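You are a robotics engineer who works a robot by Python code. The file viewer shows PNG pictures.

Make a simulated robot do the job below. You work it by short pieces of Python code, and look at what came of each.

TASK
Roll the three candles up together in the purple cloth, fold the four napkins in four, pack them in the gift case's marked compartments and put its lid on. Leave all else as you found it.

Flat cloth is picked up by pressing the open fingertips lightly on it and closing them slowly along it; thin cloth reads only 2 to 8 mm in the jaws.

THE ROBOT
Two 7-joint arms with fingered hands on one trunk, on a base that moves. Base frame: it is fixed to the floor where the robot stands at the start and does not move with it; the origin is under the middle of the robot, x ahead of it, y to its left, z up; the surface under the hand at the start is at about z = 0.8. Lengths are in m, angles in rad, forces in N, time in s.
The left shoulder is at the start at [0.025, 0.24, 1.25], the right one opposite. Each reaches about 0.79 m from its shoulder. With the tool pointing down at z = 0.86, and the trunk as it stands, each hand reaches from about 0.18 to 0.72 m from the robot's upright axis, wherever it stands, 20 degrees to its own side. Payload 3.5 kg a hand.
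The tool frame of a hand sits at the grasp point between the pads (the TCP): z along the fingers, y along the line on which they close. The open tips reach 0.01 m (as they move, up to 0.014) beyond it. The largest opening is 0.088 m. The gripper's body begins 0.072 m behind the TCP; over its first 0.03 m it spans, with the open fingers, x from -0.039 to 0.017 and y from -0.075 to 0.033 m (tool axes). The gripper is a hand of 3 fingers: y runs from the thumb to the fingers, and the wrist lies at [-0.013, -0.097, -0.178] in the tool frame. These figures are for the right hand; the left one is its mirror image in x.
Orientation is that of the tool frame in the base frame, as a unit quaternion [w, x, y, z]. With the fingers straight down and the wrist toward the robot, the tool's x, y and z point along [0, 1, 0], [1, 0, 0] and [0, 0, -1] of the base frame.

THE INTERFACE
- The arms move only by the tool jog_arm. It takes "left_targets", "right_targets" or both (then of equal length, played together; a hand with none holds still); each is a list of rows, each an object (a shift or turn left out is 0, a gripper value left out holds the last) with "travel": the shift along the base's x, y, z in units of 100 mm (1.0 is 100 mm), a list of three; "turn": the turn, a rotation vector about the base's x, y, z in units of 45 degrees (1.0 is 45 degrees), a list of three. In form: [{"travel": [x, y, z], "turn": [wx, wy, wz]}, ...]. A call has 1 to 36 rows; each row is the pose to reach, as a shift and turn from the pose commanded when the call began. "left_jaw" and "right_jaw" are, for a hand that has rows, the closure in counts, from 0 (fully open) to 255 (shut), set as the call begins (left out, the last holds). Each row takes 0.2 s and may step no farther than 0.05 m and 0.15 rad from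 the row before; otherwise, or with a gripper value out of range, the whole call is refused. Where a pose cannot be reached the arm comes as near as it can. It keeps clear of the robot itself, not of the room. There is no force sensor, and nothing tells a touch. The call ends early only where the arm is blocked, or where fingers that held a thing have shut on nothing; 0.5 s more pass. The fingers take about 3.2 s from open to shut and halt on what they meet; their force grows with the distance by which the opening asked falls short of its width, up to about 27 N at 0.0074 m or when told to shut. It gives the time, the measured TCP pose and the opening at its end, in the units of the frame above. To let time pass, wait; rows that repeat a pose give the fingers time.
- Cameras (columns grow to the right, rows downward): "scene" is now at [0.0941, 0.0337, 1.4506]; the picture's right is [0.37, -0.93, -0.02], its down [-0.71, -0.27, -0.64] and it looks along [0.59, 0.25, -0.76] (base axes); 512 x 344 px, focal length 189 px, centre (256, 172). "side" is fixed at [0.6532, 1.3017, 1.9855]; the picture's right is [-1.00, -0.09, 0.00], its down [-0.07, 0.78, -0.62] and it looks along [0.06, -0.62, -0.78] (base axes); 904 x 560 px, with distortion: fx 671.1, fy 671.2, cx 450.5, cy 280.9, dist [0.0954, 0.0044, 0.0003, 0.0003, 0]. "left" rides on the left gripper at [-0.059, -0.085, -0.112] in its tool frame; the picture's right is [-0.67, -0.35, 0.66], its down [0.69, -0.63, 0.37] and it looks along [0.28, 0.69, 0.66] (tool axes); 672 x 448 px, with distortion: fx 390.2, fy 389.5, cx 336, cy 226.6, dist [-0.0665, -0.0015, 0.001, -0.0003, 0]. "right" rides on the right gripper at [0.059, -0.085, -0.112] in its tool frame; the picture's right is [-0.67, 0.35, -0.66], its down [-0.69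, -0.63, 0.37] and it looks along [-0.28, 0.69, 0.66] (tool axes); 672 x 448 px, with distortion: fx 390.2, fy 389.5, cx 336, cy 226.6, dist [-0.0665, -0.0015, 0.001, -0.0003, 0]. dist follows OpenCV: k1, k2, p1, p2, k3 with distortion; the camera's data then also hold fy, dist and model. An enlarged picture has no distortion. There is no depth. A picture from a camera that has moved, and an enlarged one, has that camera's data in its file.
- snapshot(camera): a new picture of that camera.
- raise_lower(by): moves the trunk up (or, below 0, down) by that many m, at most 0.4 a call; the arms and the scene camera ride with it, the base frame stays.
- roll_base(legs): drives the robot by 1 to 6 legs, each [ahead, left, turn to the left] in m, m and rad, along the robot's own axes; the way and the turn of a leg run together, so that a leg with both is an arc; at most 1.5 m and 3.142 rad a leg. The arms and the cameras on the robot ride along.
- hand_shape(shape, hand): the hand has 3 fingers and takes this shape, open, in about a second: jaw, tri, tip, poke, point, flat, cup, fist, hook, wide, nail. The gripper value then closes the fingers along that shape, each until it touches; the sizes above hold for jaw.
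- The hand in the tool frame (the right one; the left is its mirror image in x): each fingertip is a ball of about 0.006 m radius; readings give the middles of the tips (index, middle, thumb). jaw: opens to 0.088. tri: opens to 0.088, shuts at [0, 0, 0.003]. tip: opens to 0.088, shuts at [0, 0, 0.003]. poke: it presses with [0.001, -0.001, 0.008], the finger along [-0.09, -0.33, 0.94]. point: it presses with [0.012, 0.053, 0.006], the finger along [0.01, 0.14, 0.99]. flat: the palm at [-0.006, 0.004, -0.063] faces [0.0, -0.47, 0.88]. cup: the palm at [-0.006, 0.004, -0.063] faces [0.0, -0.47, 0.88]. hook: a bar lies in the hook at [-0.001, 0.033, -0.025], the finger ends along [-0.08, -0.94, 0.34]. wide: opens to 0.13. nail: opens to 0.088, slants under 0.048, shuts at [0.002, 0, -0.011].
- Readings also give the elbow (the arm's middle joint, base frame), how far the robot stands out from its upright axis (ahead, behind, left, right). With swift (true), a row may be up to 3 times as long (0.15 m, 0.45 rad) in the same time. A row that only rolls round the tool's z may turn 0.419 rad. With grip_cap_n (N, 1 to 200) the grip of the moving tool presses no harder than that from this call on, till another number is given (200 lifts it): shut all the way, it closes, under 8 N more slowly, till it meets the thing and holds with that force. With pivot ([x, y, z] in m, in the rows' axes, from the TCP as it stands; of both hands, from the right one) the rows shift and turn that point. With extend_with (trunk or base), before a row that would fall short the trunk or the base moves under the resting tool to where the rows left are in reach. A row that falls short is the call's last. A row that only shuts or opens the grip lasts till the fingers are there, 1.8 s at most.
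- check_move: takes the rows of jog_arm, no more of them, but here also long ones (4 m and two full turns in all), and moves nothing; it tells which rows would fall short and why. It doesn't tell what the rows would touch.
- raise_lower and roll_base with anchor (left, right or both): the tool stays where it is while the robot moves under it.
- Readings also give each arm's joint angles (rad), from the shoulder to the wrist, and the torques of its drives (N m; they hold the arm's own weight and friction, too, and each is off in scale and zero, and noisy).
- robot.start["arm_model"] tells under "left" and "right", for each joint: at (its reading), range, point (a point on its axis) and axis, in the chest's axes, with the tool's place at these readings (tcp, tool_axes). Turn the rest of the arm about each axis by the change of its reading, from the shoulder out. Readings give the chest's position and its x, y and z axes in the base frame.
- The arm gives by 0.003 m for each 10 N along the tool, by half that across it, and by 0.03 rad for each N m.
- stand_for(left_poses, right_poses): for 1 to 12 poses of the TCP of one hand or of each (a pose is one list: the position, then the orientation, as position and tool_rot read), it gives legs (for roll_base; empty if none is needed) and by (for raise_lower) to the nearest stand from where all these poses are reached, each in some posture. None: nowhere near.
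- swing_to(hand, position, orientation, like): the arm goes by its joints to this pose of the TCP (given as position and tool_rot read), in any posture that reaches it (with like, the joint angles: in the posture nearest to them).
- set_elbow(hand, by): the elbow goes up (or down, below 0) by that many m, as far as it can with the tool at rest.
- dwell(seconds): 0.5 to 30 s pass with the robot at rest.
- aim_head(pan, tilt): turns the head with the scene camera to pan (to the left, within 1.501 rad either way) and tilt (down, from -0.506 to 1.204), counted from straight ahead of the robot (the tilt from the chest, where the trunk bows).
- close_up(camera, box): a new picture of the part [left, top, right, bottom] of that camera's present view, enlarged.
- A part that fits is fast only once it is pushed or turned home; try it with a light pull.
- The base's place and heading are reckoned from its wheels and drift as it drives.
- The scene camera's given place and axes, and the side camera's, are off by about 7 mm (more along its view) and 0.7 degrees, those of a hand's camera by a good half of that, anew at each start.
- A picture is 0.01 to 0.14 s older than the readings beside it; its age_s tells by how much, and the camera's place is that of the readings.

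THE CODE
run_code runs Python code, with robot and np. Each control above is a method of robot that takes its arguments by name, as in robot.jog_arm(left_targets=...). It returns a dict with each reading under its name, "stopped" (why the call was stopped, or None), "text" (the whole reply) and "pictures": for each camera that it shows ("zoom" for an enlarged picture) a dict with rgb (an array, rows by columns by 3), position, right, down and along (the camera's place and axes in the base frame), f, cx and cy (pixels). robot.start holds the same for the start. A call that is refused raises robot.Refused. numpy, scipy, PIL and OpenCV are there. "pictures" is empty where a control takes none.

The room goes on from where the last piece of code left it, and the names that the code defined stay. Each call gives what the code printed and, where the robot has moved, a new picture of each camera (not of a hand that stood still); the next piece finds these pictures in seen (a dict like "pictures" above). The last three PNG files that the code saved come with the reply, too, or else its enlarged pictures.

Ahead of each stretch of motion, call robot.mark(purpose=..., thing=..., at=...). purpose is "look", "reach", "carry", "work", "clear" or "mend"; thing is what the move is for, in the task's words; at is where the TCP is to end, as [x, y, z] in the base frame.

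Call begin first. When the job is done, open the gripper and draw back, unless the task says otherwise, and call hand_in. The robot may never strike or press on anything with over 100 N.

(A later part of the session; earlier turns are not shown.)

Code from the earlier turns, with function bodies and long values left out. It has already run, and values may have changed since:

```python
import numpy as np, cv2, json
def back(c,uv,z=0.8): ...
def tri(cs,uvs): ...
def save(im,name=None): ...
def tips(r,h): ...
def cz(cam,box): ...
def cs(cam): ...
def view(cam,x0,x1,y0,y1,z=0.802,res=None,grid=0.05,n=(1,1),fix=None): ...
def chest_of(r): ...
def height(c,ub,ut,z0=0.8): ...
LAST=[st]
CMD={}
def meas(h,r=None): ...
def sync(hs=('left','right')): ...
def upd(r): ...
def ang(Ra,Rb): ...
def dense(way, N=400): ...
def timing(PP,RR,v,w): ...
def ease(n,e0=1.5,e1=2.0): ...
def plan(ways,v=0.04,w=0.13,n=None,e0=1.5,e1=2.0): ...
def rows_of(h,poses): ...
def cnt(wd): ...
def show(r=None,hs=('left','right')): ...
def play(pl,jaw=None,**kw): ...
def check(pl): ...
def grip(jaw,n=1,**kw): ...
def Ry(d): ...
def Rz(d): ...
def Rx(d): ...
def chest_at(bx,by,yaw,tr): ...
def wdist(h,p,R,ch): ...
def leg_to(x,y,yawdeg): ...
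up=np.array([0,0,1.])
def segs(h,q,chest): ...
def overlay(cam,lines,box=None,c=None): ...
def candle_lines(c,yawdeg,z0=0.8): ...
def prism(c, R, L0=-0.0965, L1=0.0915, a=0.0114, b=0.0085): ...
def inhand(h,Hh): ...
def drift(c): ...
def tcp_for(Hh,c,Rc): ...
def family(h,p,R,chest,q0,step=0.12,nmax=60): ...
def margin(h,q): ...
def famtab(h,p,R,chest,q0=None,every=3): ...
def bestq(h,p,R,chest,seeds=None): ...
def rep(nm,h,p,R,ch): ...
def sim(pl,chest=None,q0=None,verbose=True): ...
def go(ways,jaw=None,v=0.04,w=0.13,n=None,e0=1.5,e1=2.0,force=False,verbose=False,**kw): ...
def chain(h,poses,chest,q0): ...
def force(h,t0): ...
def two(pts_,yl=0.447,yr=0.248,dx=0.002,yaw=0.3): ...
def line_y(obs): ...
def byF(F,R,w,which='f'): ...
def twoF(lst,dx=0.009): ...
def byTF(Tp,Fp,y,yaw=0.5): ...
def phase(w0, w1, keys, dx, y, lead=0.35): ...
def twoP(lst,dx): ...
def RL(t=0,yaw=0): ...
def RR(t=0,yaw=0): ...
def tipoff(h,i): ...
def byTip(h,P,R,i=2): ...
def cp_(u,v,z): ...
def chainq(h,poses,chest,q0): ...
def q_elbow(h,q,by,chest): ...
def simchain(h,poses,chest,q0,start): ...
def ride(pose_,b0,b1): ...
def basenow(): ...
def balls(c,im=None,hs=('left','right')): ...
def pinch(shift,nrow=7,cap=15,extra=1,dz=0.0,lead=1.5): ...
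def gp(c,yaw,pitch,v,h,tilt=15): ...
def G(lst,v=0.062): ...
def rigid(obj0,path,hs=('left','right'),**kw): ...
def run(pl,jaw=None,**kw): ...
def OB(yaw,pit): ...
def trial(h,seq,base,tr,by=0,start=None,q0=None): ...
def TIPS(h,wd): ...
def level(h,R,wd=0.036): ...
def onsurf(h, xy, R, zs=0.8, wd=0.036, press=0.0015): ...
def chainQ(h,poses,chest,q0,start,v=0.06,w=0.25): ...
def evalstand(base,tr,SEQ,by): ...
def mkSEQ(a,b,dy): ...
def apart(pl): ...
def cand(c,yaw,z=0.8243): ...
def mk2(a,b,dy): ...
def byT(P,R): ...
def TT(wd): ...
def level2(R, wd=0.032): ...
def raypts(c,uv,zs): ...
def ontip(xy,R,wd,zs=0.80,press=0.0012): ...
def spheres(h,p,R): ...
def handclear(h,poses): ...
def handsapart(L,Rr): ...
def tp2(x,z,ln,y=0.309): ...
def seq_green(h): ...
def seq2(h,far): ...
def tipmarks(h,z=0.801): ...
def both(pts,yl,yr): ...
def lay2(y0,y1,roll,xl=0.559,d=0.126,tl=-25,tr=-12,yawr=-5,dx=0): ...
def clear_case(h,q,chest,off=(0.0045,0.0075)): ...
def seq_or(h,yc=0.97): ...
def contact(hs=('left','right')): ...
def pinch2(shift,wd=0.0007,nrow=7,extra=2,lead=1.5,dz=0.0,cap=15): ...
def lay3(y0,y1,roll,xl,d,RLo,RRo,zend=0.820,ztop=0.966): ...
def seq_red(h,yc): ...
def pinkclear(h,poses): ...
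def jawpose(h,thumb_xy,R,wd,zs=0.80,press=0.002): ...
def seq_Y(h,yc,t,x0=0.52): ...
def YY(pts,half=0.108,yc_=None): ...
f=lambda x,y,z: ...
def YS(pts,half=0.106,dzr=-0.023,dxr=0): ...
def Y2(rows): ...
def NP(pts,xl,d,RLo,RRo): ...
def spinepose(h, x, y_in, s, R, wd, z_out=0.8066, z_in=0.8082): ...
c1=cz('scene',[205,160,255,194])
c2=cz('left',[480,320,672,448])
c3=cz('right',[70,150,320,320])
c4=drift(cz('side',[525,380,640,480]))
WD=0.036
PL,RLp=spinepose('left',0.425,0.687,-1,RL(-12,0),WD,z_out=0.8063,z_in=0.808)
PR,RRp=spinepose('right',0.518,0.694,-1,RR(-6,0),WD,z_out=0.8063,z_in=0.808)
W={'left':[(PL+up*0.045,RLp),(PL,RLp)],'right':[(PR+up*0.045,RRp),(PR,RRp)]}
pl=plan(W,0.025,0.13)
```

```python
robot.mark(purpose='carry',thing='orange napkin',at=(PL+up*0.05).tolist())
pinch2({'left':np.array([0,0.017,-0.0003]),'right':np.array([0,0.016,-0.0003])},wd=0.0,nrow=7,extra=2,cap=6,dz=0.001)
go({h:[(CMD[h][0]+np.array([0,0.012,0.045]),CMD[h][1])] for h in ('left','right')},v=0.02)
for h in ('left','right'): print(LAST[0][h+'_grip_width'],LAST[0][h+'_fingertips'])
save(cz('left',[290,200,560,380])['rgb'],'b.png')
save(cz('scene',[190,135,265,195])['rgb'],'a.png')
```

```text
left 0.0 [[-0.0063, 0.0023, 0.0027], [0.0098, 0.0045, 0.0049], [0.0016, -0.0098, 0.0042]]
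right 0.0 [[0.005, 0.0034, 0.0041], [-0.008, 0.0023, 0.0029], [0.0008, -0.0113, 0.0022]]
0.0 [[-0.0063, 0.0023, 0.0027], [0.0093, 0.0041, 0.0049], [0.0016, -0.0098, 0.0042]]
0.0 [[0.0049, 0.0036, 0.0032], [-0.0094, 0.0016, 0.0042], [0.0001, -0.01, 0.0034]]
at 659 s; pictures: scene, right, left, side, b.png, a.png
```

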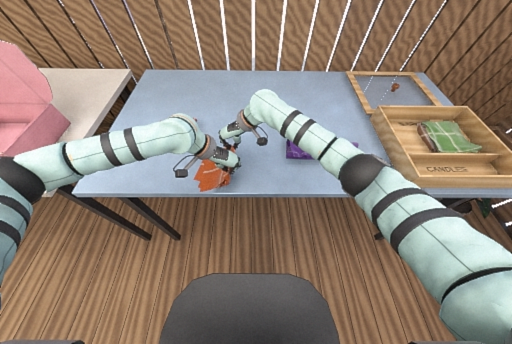

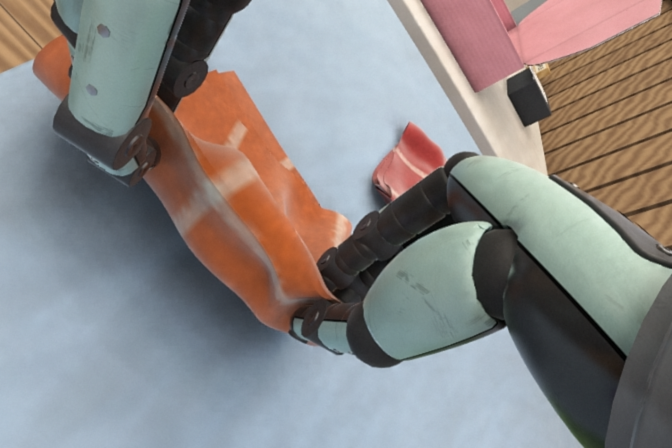

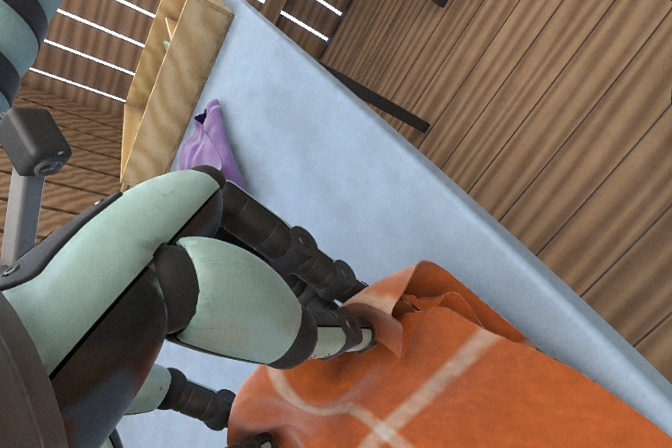

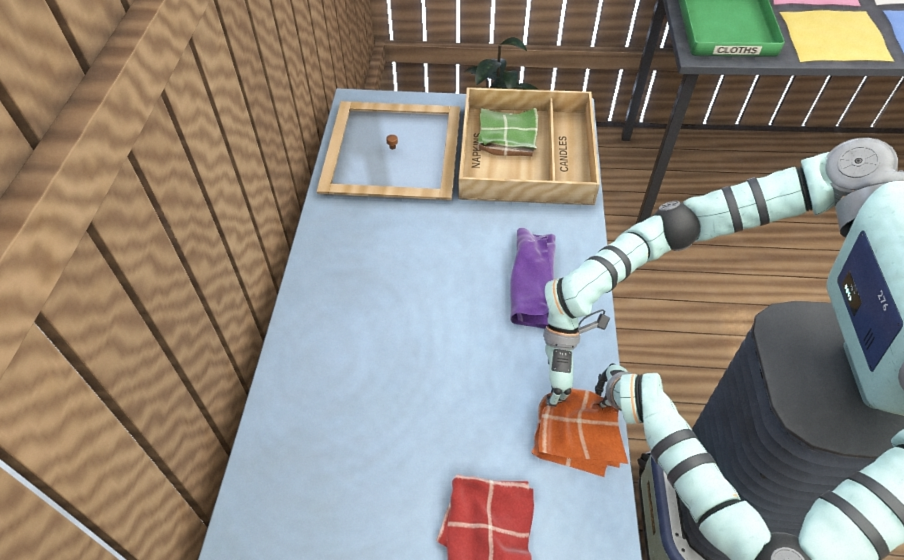

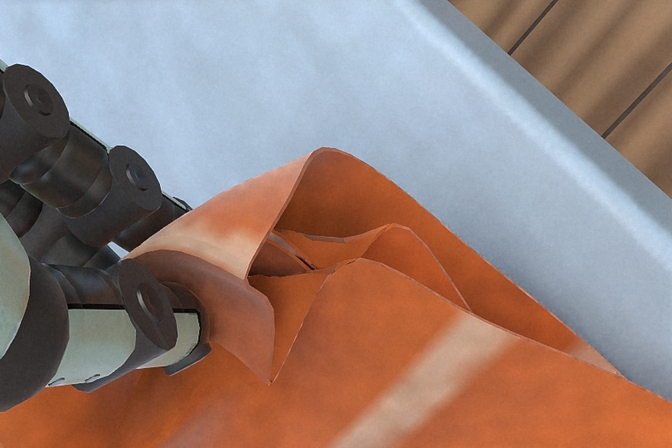

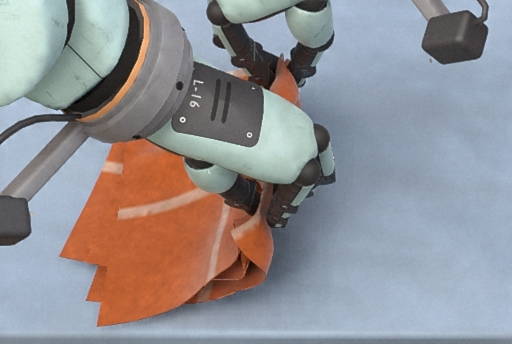

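```python
RLo=level('left',RL(-10,0),0.02); RRo=level('right',RR(-8,0),0.02)
W=NP([(0.72,0.91,0),(0.73,0.975,0),(0.725,1.055,0)],0.424,0.095,RLo,RRo)
go(W,v=0.028)
for h in ('left','right'): print(LAST[0][h+'_grip_width'],LAST[0][h+'_fingertips'])
c4=cz('side',[530,330,670,450]); save(c4['rgb'],'a.png')
c1=cz('scene',[170,95,250,190]);save(c1['rgb'],'c.png')
c2=cz('left',[310,200,640,420]); save(c2['rgb'],'b.png')
```

```text
0.0 [[-0.0063, 0.0023, 0.0027], [0.0093, 0.0041, 0.0049], [0.0016, -0.0098, 0.0042]]
0.0 [[0.0049, 0.0036, 0.0032], [-0.0094, 0.0016, 0.0042], [0.0001, -0.01, 0.0034]]
at 662 s; pictures: scene, right, left, side, a.png, c.png, b.png
```

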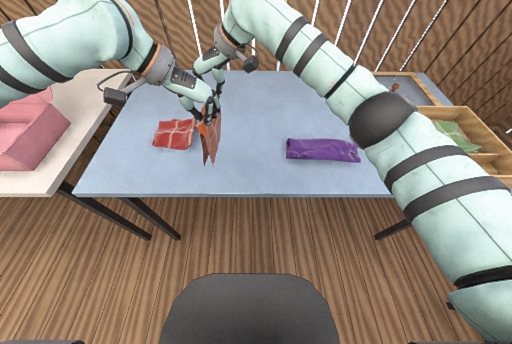

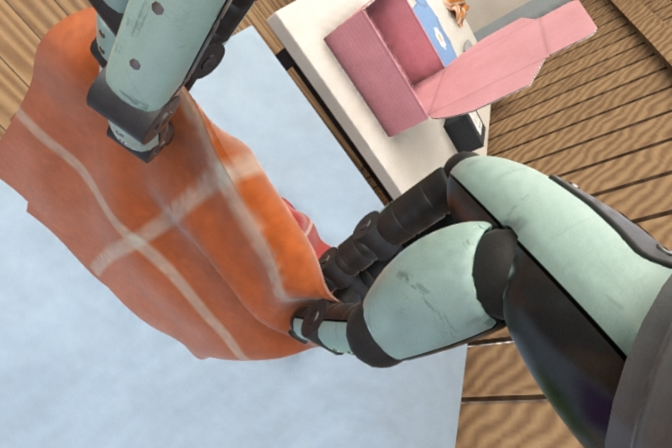

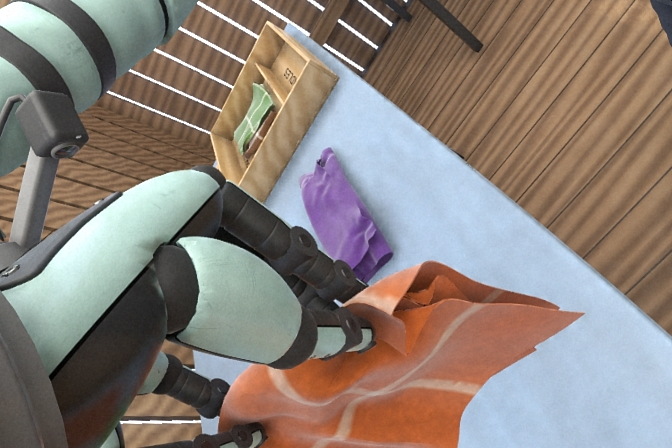

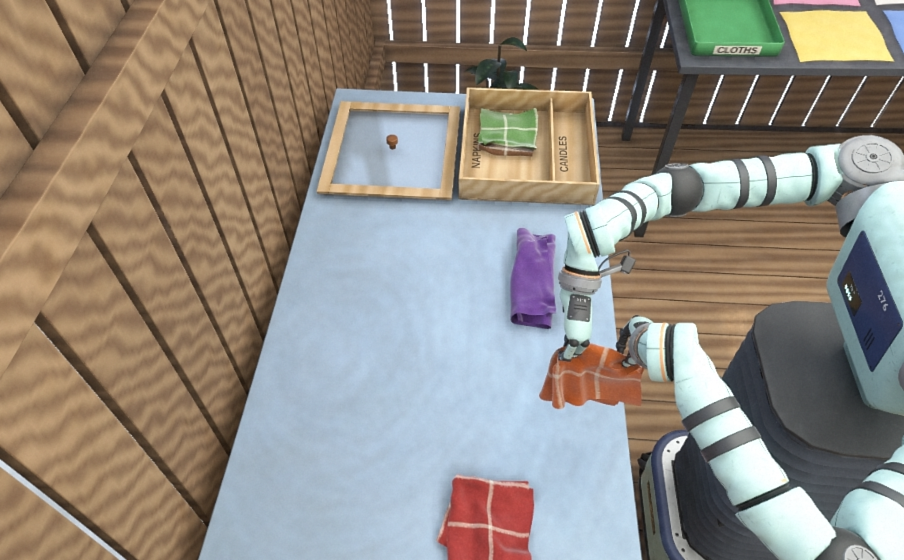

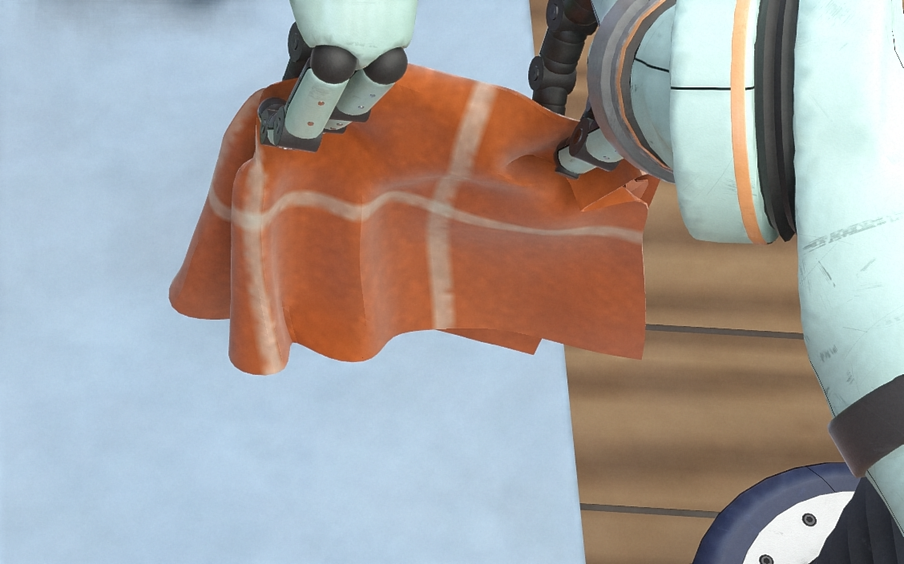

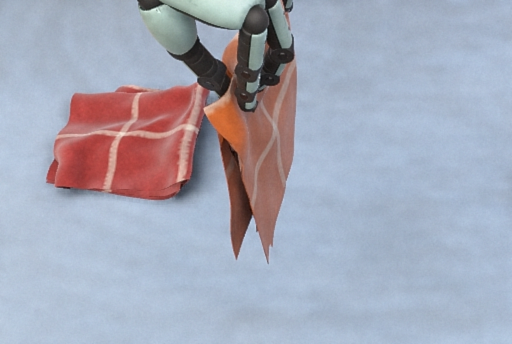

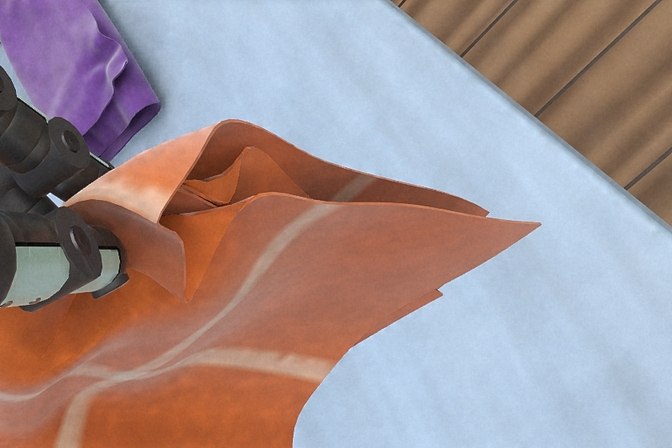

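```python
c4d=drift(c4); c3=cs('right')
print('L1',tri([c1,c2],[(237,260),(541,224)]),tri([c2,c4d],[(541,224),(642,358)]))
print('L4?',tri([c1,c2],[(268,264),(489,214)]))
print('L2?',tri([c1,c2],[(257,232),(442,293)]),tri([c2,c4d],[(442,293),(536,354)]))
print('L3?',tri([c1,c2],[(273,246),(489,214)]), tri([c1,c2],[(273,246),(442,293)]),tri([c1,c2],[(268,264),(442,293)]))
save(cz('scene',[192,135,228,172])['rgb'],'a.png'); save(cz('right',[0,0,330,370])['rgb'],'b.png')
print(meas('left')[0],meas('right')[0])
```

```text
L1 (array([0.3807, 0.7467, 0.938 ]), [0.00026961191817361375, 0.00026961191817350885]) (array([0.3855, 0.738 , 0.9265]), [0.005735079454518513, 0.005735079454518509])
L4? (array([0.3924, 0.7296, 0.9174]), [8.556473784923402e-05, 8.556473784910324e-05])
L2? (array([0.4163, 0.7402, 0.9251]), [0.00019155848308900997, 0.0001915584830889684]) (array([0.4224, 0.7317, 0.913 ]), [0.004897456107989172, 0.004897456107989207])
L3? (array([0.3953, 0.7286, 0.9278]), [0.0065250766482710205, 0.0065250766482709026]) (array([0.4234, 0.7327, 0.8995]), [0.0009279216918854034, 0.0009279216918856326]) (array([0.4199, 0.734 , 0.89  ]), [0.008091827700635702, 0.008091827700635658])
[0.424  0.7263 1.0554] [0.5189 0.7263 1.0547]
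at 662 s; pictures: a.png, b.png
```

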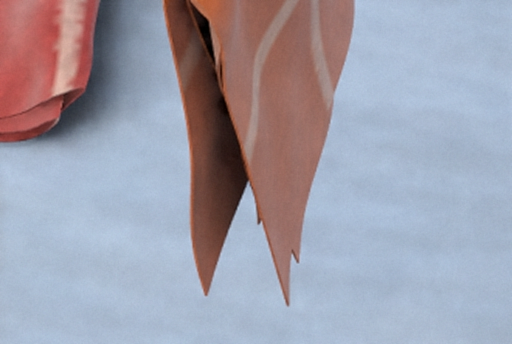

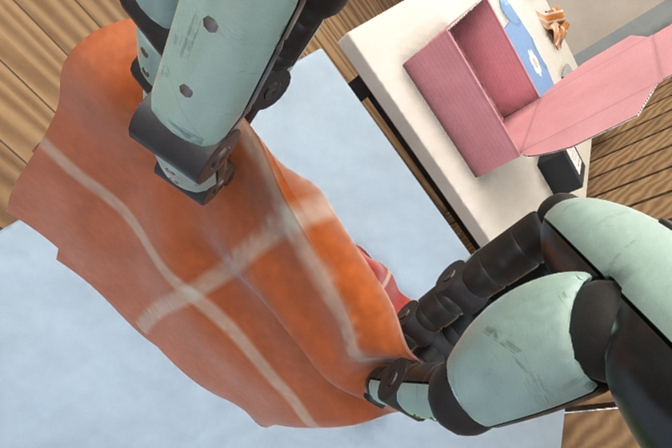

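```python
print('far',tri([c3,c4d],[(200,357),(172,310)]))
robot.mark(purpose='carry',thing='orange napkin',at=[0.60,-0.03,0.83])
r=upd(robot.roll_base(legs=[leg_to(0.125,0.01,1.0)])); sync(); print(r['stopped']); show()
for h in ('left','right'): print(LAST[0][h+'_grip_width'],LAST[0][h+'_fingertips'])
save(view('scene',0.38,0.80,-0.30,0.20,z=0.868,res=0.0005,grid=0.02),'a.png')
c4=drift(cz('side',[450,90,580,210])); save(c4['rgb'],'c.png')
```

```text
far (array([0.5549, 0.7278, 0.9199]), [0.007180628706430497, 0.007180628706430692])
None
left p [0.5928 0.1191 1.0547] err mm [0. 0. 0.] ang 0.0 w 0.0 elb [0.408, 0.45, 1.176] q [1.407, 1.136, -0.937, 1.915, 2.229, -1.295, -0.227]
right p [0.688  0.1205 1.0549] err mm [0. 0. 0.] ang 0.0 w 0.0 elb [0.504, -0.192, 1.138] q [1.571, 0.286, -0.742, 1.07, 1.899, -1.581, -0.152]
t 665.9 base [0.1232, 0.0028, 0.032] chest [0.141, 0.0035, 1.1531] [0.99, 0.0286, -0.138] trunk [-0.23, 0.225]
0.0 [[-0.0063, 0.0023, 0.0027], [0.0093, 0.0041, 0.0049], [0.0016, -0.0098, 0.0042]]
0.0 [[0.0049, 0.0036, 0.0032], [-0.0094, 0.0016, 0.0042], [0.0001, -0.01, 0.0034]]
at 667 s; pictures: scene, right, left, side, a.png, c.png
```

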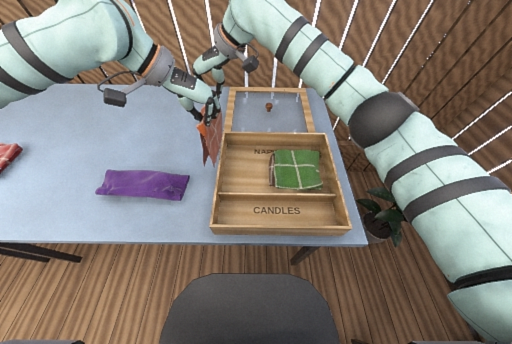

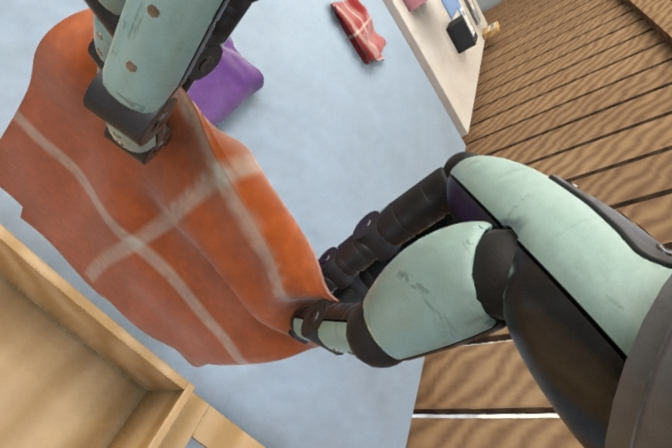

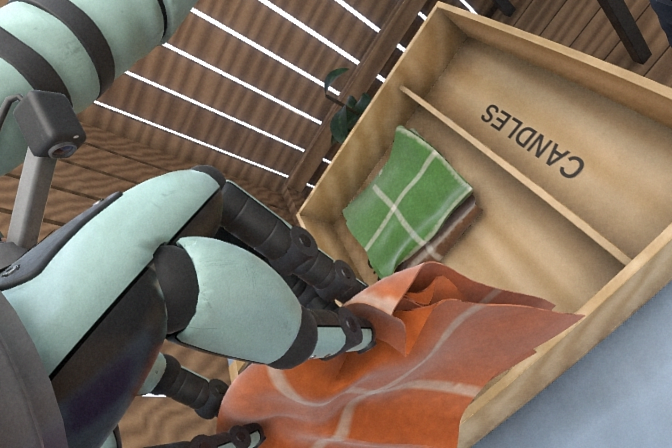

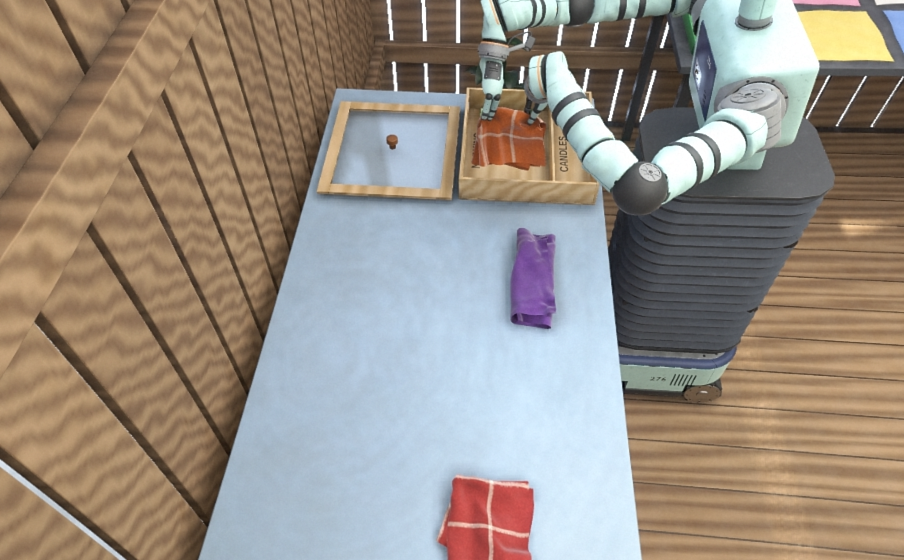

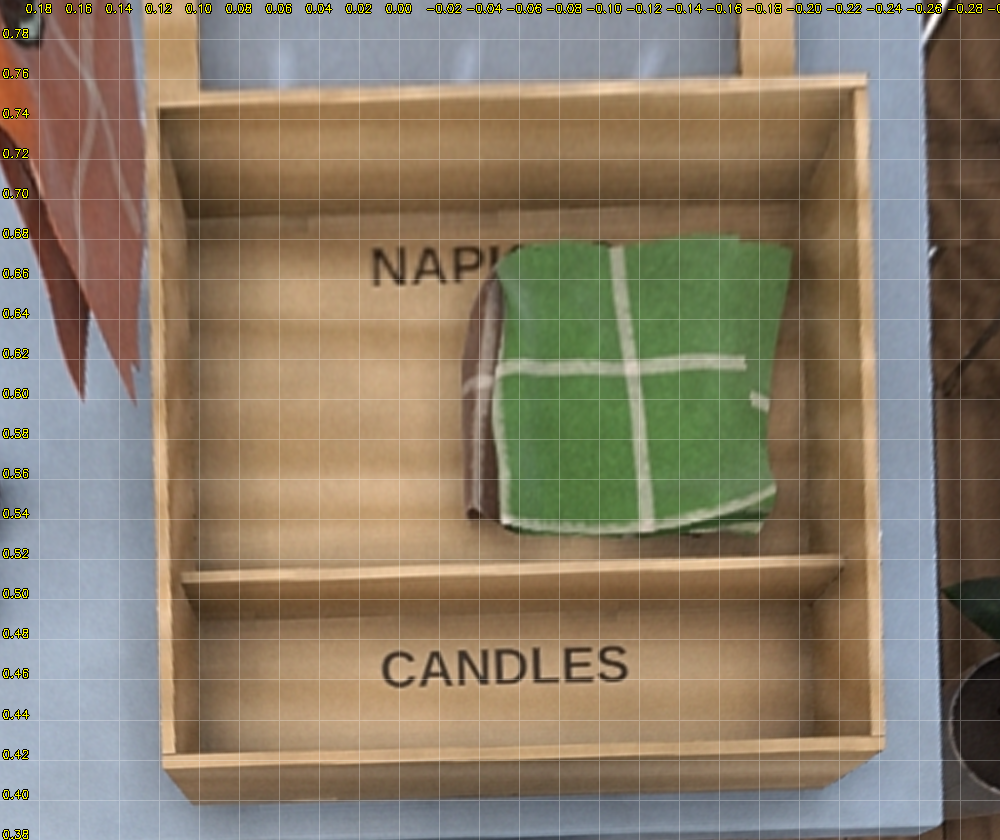

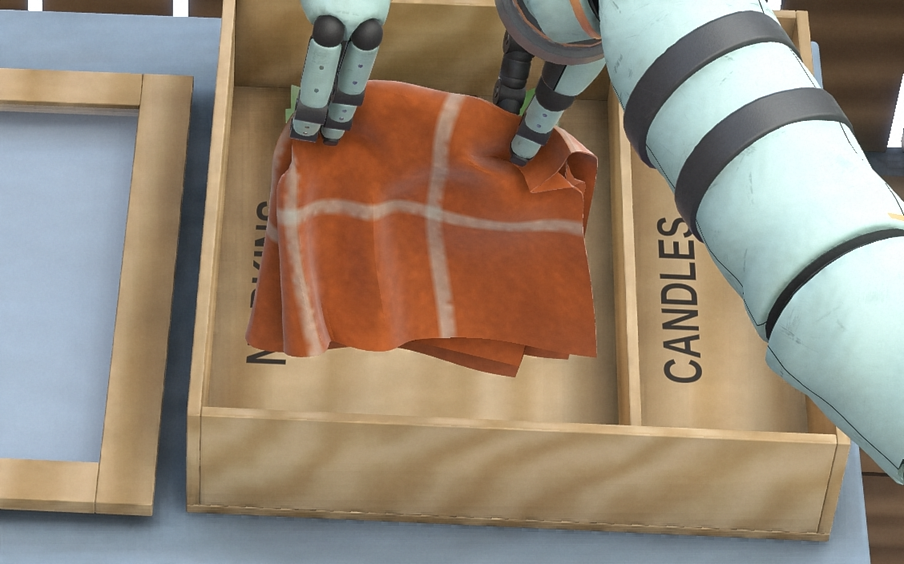

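```python
OFF=[0.008,0.014]
RLo=level('left',RL(-10,0),0.02); RRo=level('right',RR(-8,0),0.02)
pts=[(0.142,1.025,0),(0.146,0.985,0),(0.105,0.966,0),(0.05,0.924,-3),(0.003,0.876,-7),(-0.026,0.843,-10),(-0.034,0.831,-12)]
W=NP(pts,0.597,0.095,RLo,RRo)
pl=plan(W,0.024,0.13); print(handsapart(pl['left'],pl['right']).min())
robot.mark(purpose='carry',thing='orange napkin',at=W['left'][-1][0].tolist())
go(W,v=0.024,verbose=True)
for h in ('left','right'): print(LAST[0][h+'_grip_width'],LAST[0][h+'_fingertips'])
save(view('scene',0.5,0.80,-0.26,0.16,z=0.81,res=0.0005,grid=0.02),'a.png')
c4=drift(cz('side',[455,95,565,195])); save(c4['rgb'],'c.png')
```

```text
0.037
left OK rows 16 worst 0.0001 q [ 1.3   0.48 -1.28  1.55  1.55 -1.15 -0.04] elbow [0.473 0.294 1.06 ] arm to case/table [0.155 0.223] limit 4 0.61 step 0.07
right OK rows 16 worst 0.0002 q [ 0.91  0.49 -0.6   1.24  1.85 -1.28 -0.79] elbow [ 0.433 -0.315  0.975] arm to case/table [0.111 0.176] limit 2 0.58 step 0.08
arms apart 0.098
0.0 [[-0.0063, 0.0023, 0.0027], [0.0093, 0.0041, 0.0049], [0.0016, -0.0098, 0.0042]]
0.0 [[0.0049, 0.0036, 0.0032], [-0.0094, 0.0016, 0.0042], [0.0001, -0.01, 0.0034]]
at 671 s; pictures: scene, right, left, side, a.png, c.png
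```

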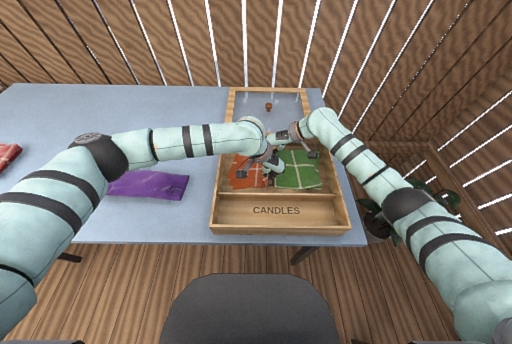

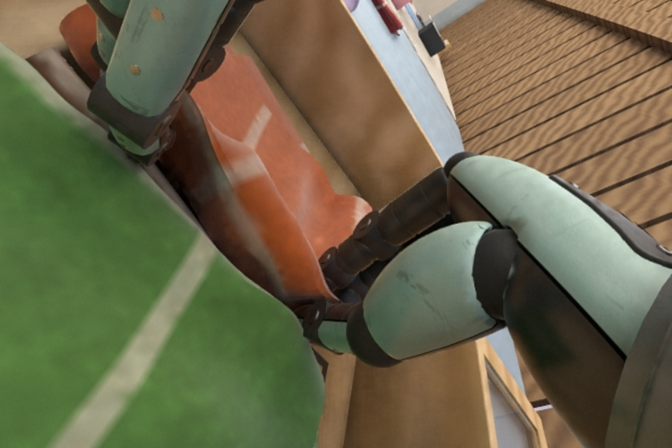

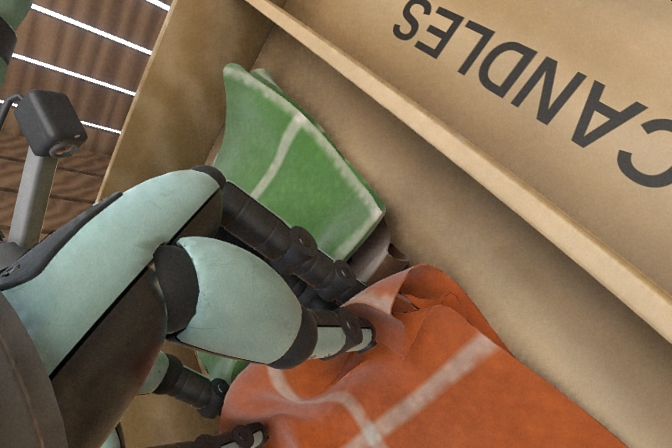

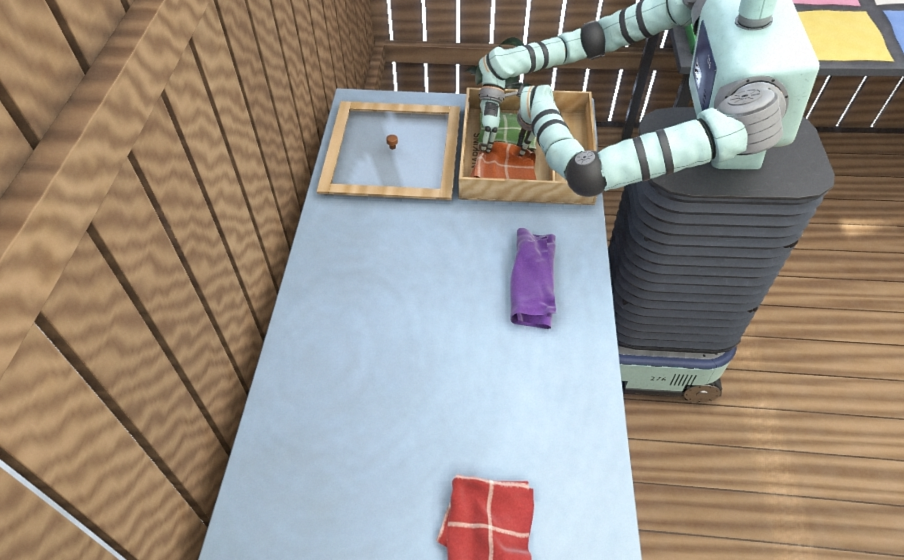

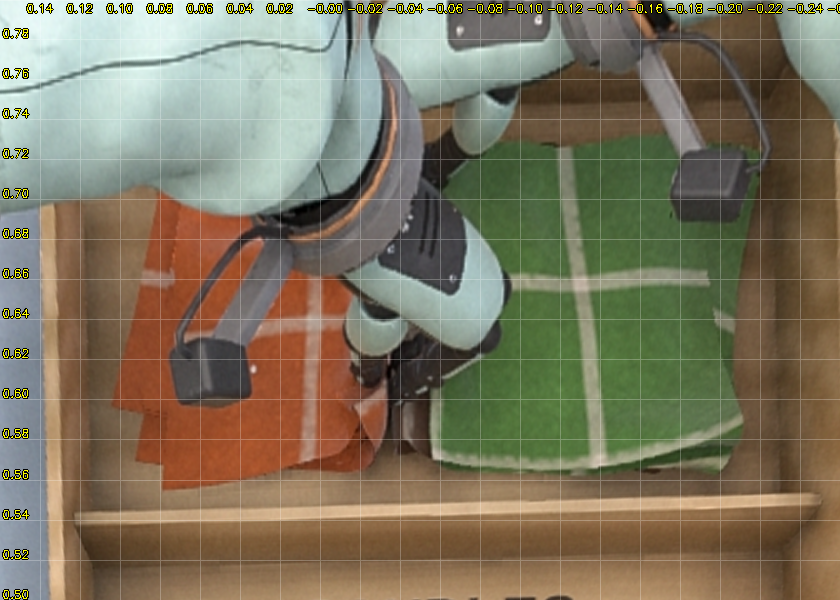

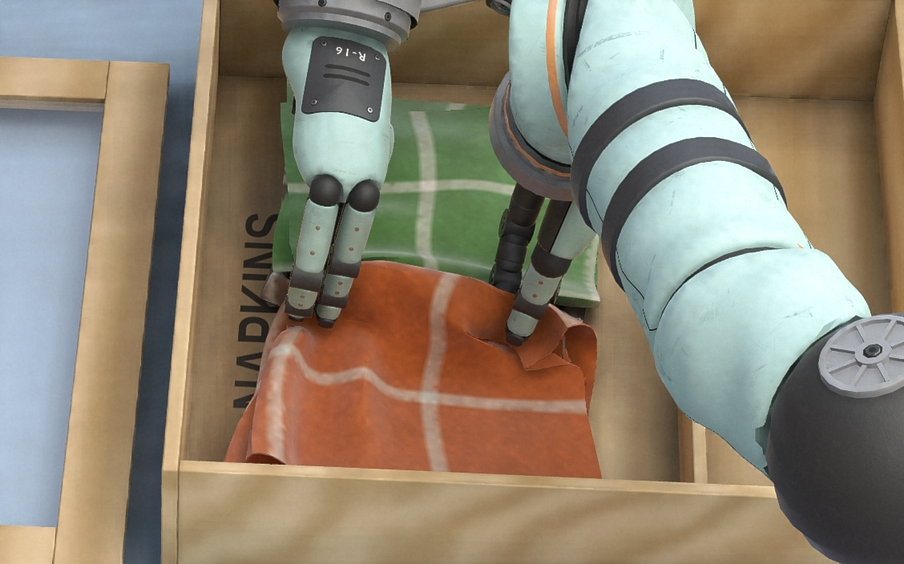

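```python
robot.mark(purpose='clear',thing='orange napkin',at=(CMD['left'][0]+np.array([0,0.0,0.08])).tolist())
run({h:[(CMD[h][0]+np.array([0,0.0015,0.0005])*k,CMD[h][1]) for k in (1,2,2)] for h in CMD},{'left':0.02,'right':0.02})
W={h:[(CMD[h][0]+np.array([0,-0.006,0.016]),CMD[h][1]),(CMD[h][0]+np.array([0,-0.018,0.04]),Rx(5)@R_),(CMD[h][0]+np.array([0,-0.012,0.095]),R_)] for h,R_ in (('left',RLo),('right',RRo))}
go(W,v=0.025)
save(view('scene',0.5,0.80,-0.26,0.16,z=0.81,res=0.0005,grid=0.02),'a.png')
c4=drift(cz('side',[455,95,565,195])); save(c4['rgb'],'c.png')
```

```text
left OK rows 3 worst 0.0001 q [ 1.3   0.49 -1.27  1.55  1.55 -1.16 -0.05] elbow [0.472 0.296 1.06 ] arm to case/table [0.155 0.223] limit 2 0.88 step 0.01
right OK rows 3 worst 0.0001 q [ 0.91  0.48 -0.59  1.23  1.85 -1.28 -0.78] elbow [ 0.433 -0.313  0.975] arm to case/table [0.11  0.175] limit 2 0.88 step 0.02
arms apart 0.098
at 674 s; pictures: scene, right, left, side, a.png, c.png
```

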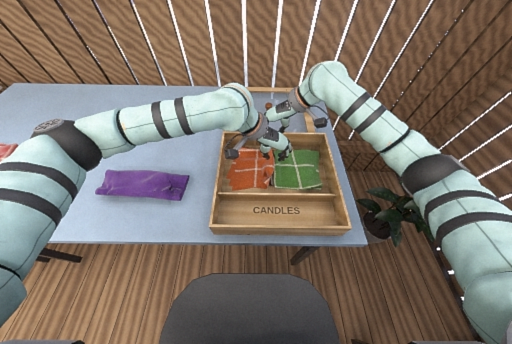

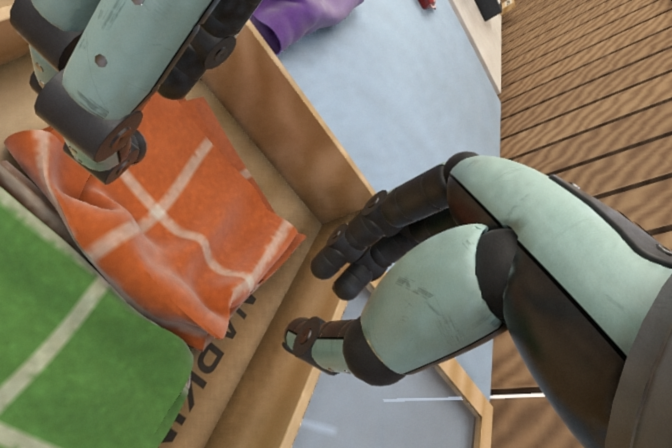

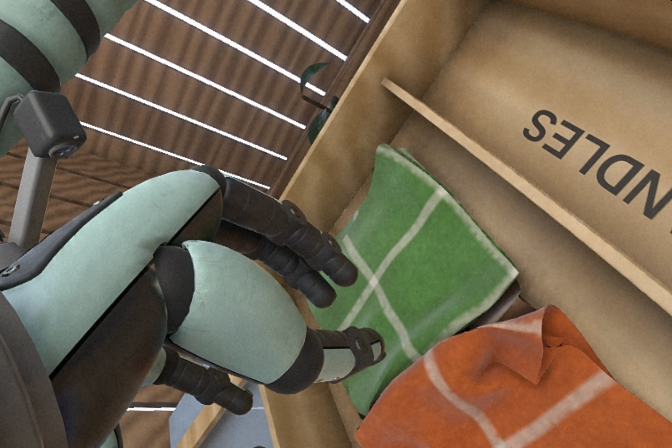

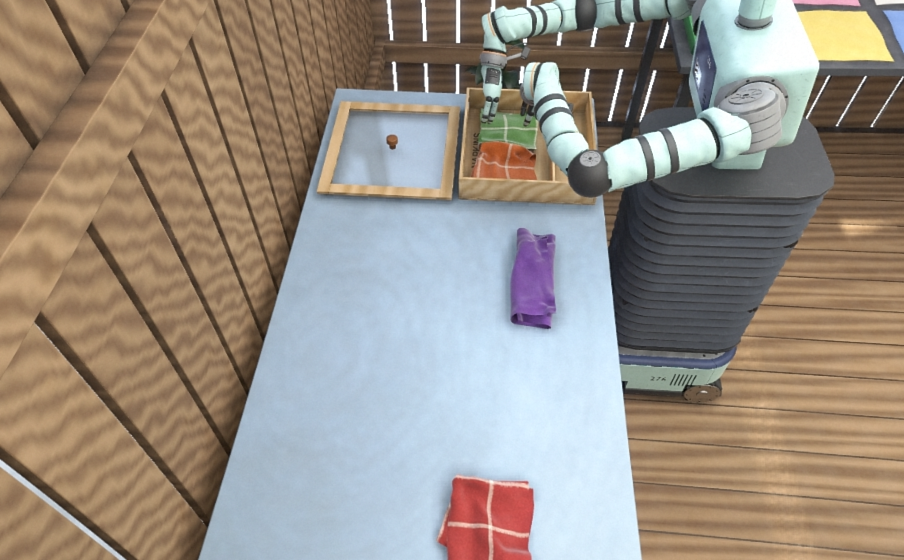

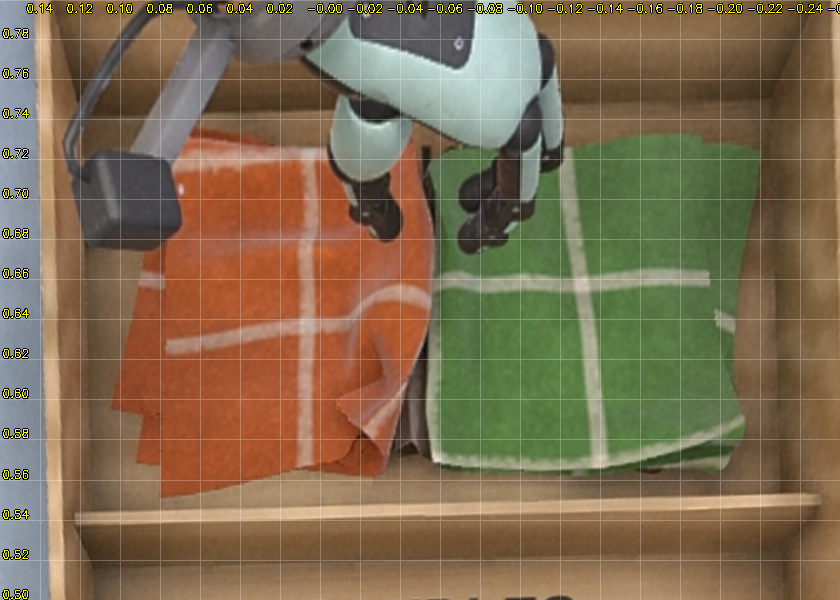

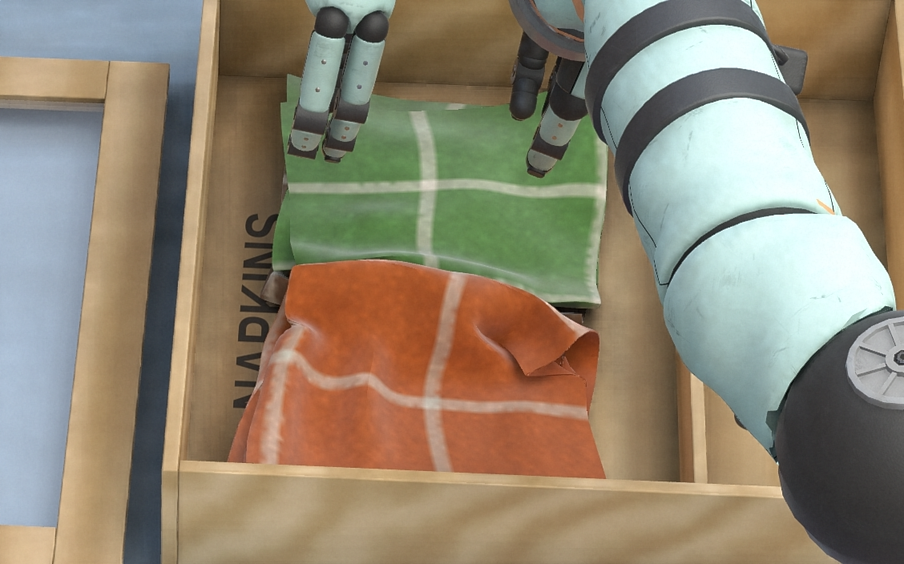

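```python
c1=cz('scene',[225,160,285,200]); save(c1['rgb'],'a.png')
c2=cz('left',[460,290,672,431]); save(c2['rgb'],'b.png')
```

```text
at 674 s; pictures: a.png, b.png
```

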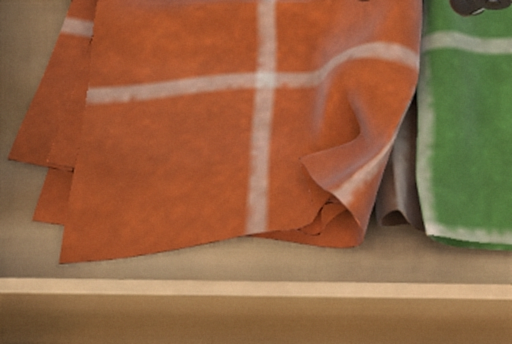

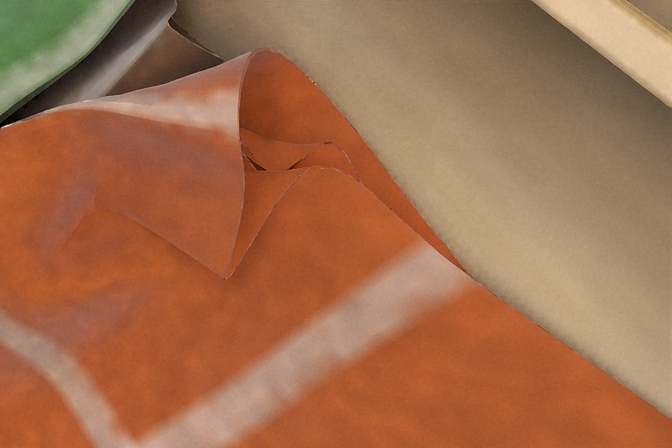

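```python
def twotip(h,idx,th,lean,zi,zt):
    # pose with the index at idx and the thumb at th (xy), tip heights zi, zt
    idx=np.r_[idx,zi]; th=np.r_[th,zt]; L=np.linalg.norm(idx-th); wd=np.sqrt(L**2-0.0048**2)-0.0117
    from scipy.optimize import least_squares
    T=TIPS(h,wd); F=RL if h=='left' else RR
    def Rof(a): return Rx(a[1])@F(lean,a[0])
    a=least_squares(lambda a:Rof(a)@(T[0]-T[2])-(idx-th),[0,0]).x
    R=Rof(a); return idx-R@T[0],R,wd
P1,R1,w1=twotip('left',(0.573,-0.027),(0.568,0.043),0,0.8115,0.8108)
P2,R2,w2=twotip('left',(0.573,-0.027),(0.579,0.068),0,0.8115,0.8108)
print(P1,w1,P2,w2,(TIPS('left',w1)@R1.T+P1).round(4))
W={'left':[(P1+np.array([0.008,-0.015,0.07]),R1),(P1+up*0.03,R1),(P1,R1)]}
pl=plan(W,0.022,0.13); print(handsapart(pl['left'],[CMD['right']]*len(pl['left'])).min())
robot.mark(purpose='mend',thing='orange napkin',at=P1.tolist())
t0={h:np.array(LAST[0][h+'_joint torques']) for h in ('left','right')}
go(W,jaw={'left':w1},v=0.02,verbose=True)
contact(('left',))
```

```text
[0.5729 0.008  0.8144] 0.058317497813046695 [0.5784 0.0201 0.8144] 0.08337076311884742 [[ 0.573  -0.027   0.8115]
 [ 0.5868 -0.0261  0.8112]
 [ 0.568   0.043   0.8108]]
0.039
left OK rows 9 worst 0.0001 q [ 1.1   0.65 -1.18  1.67  1.61 -1.   -0.08] elbow [0.437 0.359 1.028] arm to case/table [0.123 0.191] limit 4 0.78 step 0.04
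left [ 5.1 -5.2  5.5] [[0.5724, -0.0273, 0.8138], [0.5671, 0.0432, 0.8137]] [-0.0004  0.0001  0.0032] 0.0598
at 676 s; pictures: scene, left, side
```

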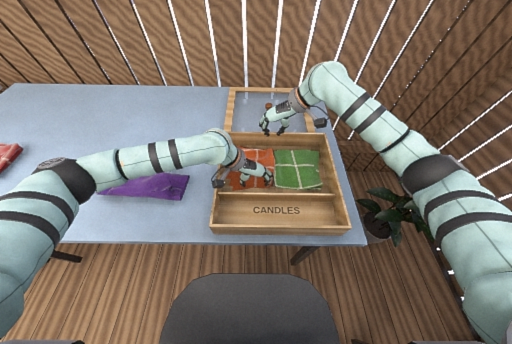

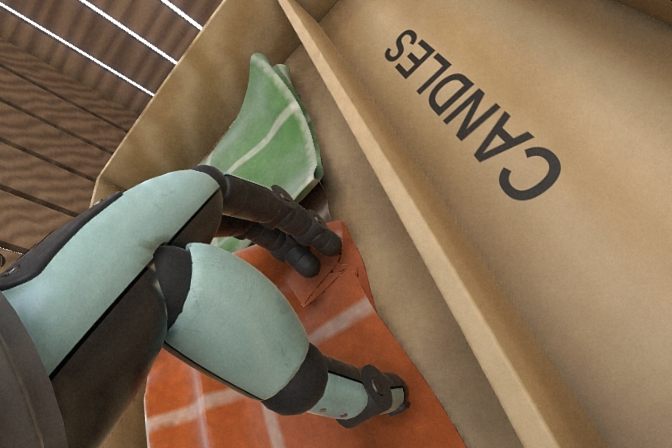

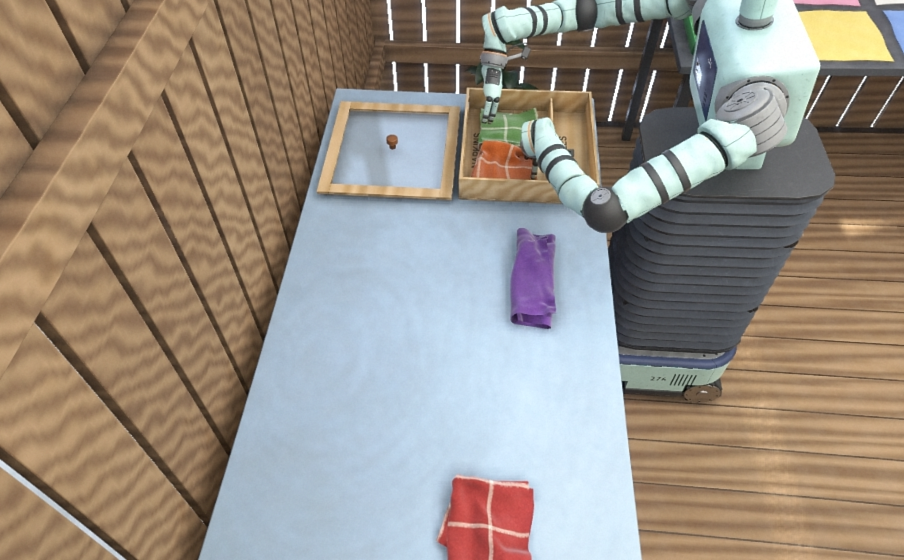

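```python
P2,R2,w2=twotip('left',(0.573,-0.027),(0.579,0.068),-9,0.8124,0.8120)
Pa,Ra,wa=twotip('left',(0.573,-0.027),(0.571,0.052),-7,0.8124,0.8120)
pl=plan({'left':[(Pa,Ra),(P2,R2)]},v=1,w=1,n=4,e0=0.01,e1=0.01); pl['left']+=[pl['left'][-1]]
run(pl,{'left':w2})
print(tips(LAST[0],'left').round(4))
go({'left':[(P2+np.array([0.004,-0.004,0.035]),R2),(np.array([0.597,-0.035,0.926]),RLo)]},v=0.028)
save(view('scene',0.5,0.80,-0.26,0.16,z=0.81,res=0.0005,grid=0.02),'a.png')
c1=cz('scene',[220,145,290,200]); save(c1['rgb'],'b.png')
```

```text
left OK rows 5 worst 0.0 q [ 1.08  0.69 -1.17  1.72  1.56 -0.96 -0.28] elbow [0.43  0.371 1.03 ] arm to case/table [0.124 0.192] limit 4 0.78 step 0.1
[[ 0.5733 -0.021   0.8124]
 [ 0.5875 -0.0269  0.8158]
 [ 0.5785  0.0634  0.8139]]
at 679 s; pictures: scene, left, side, a.png, b.png
```

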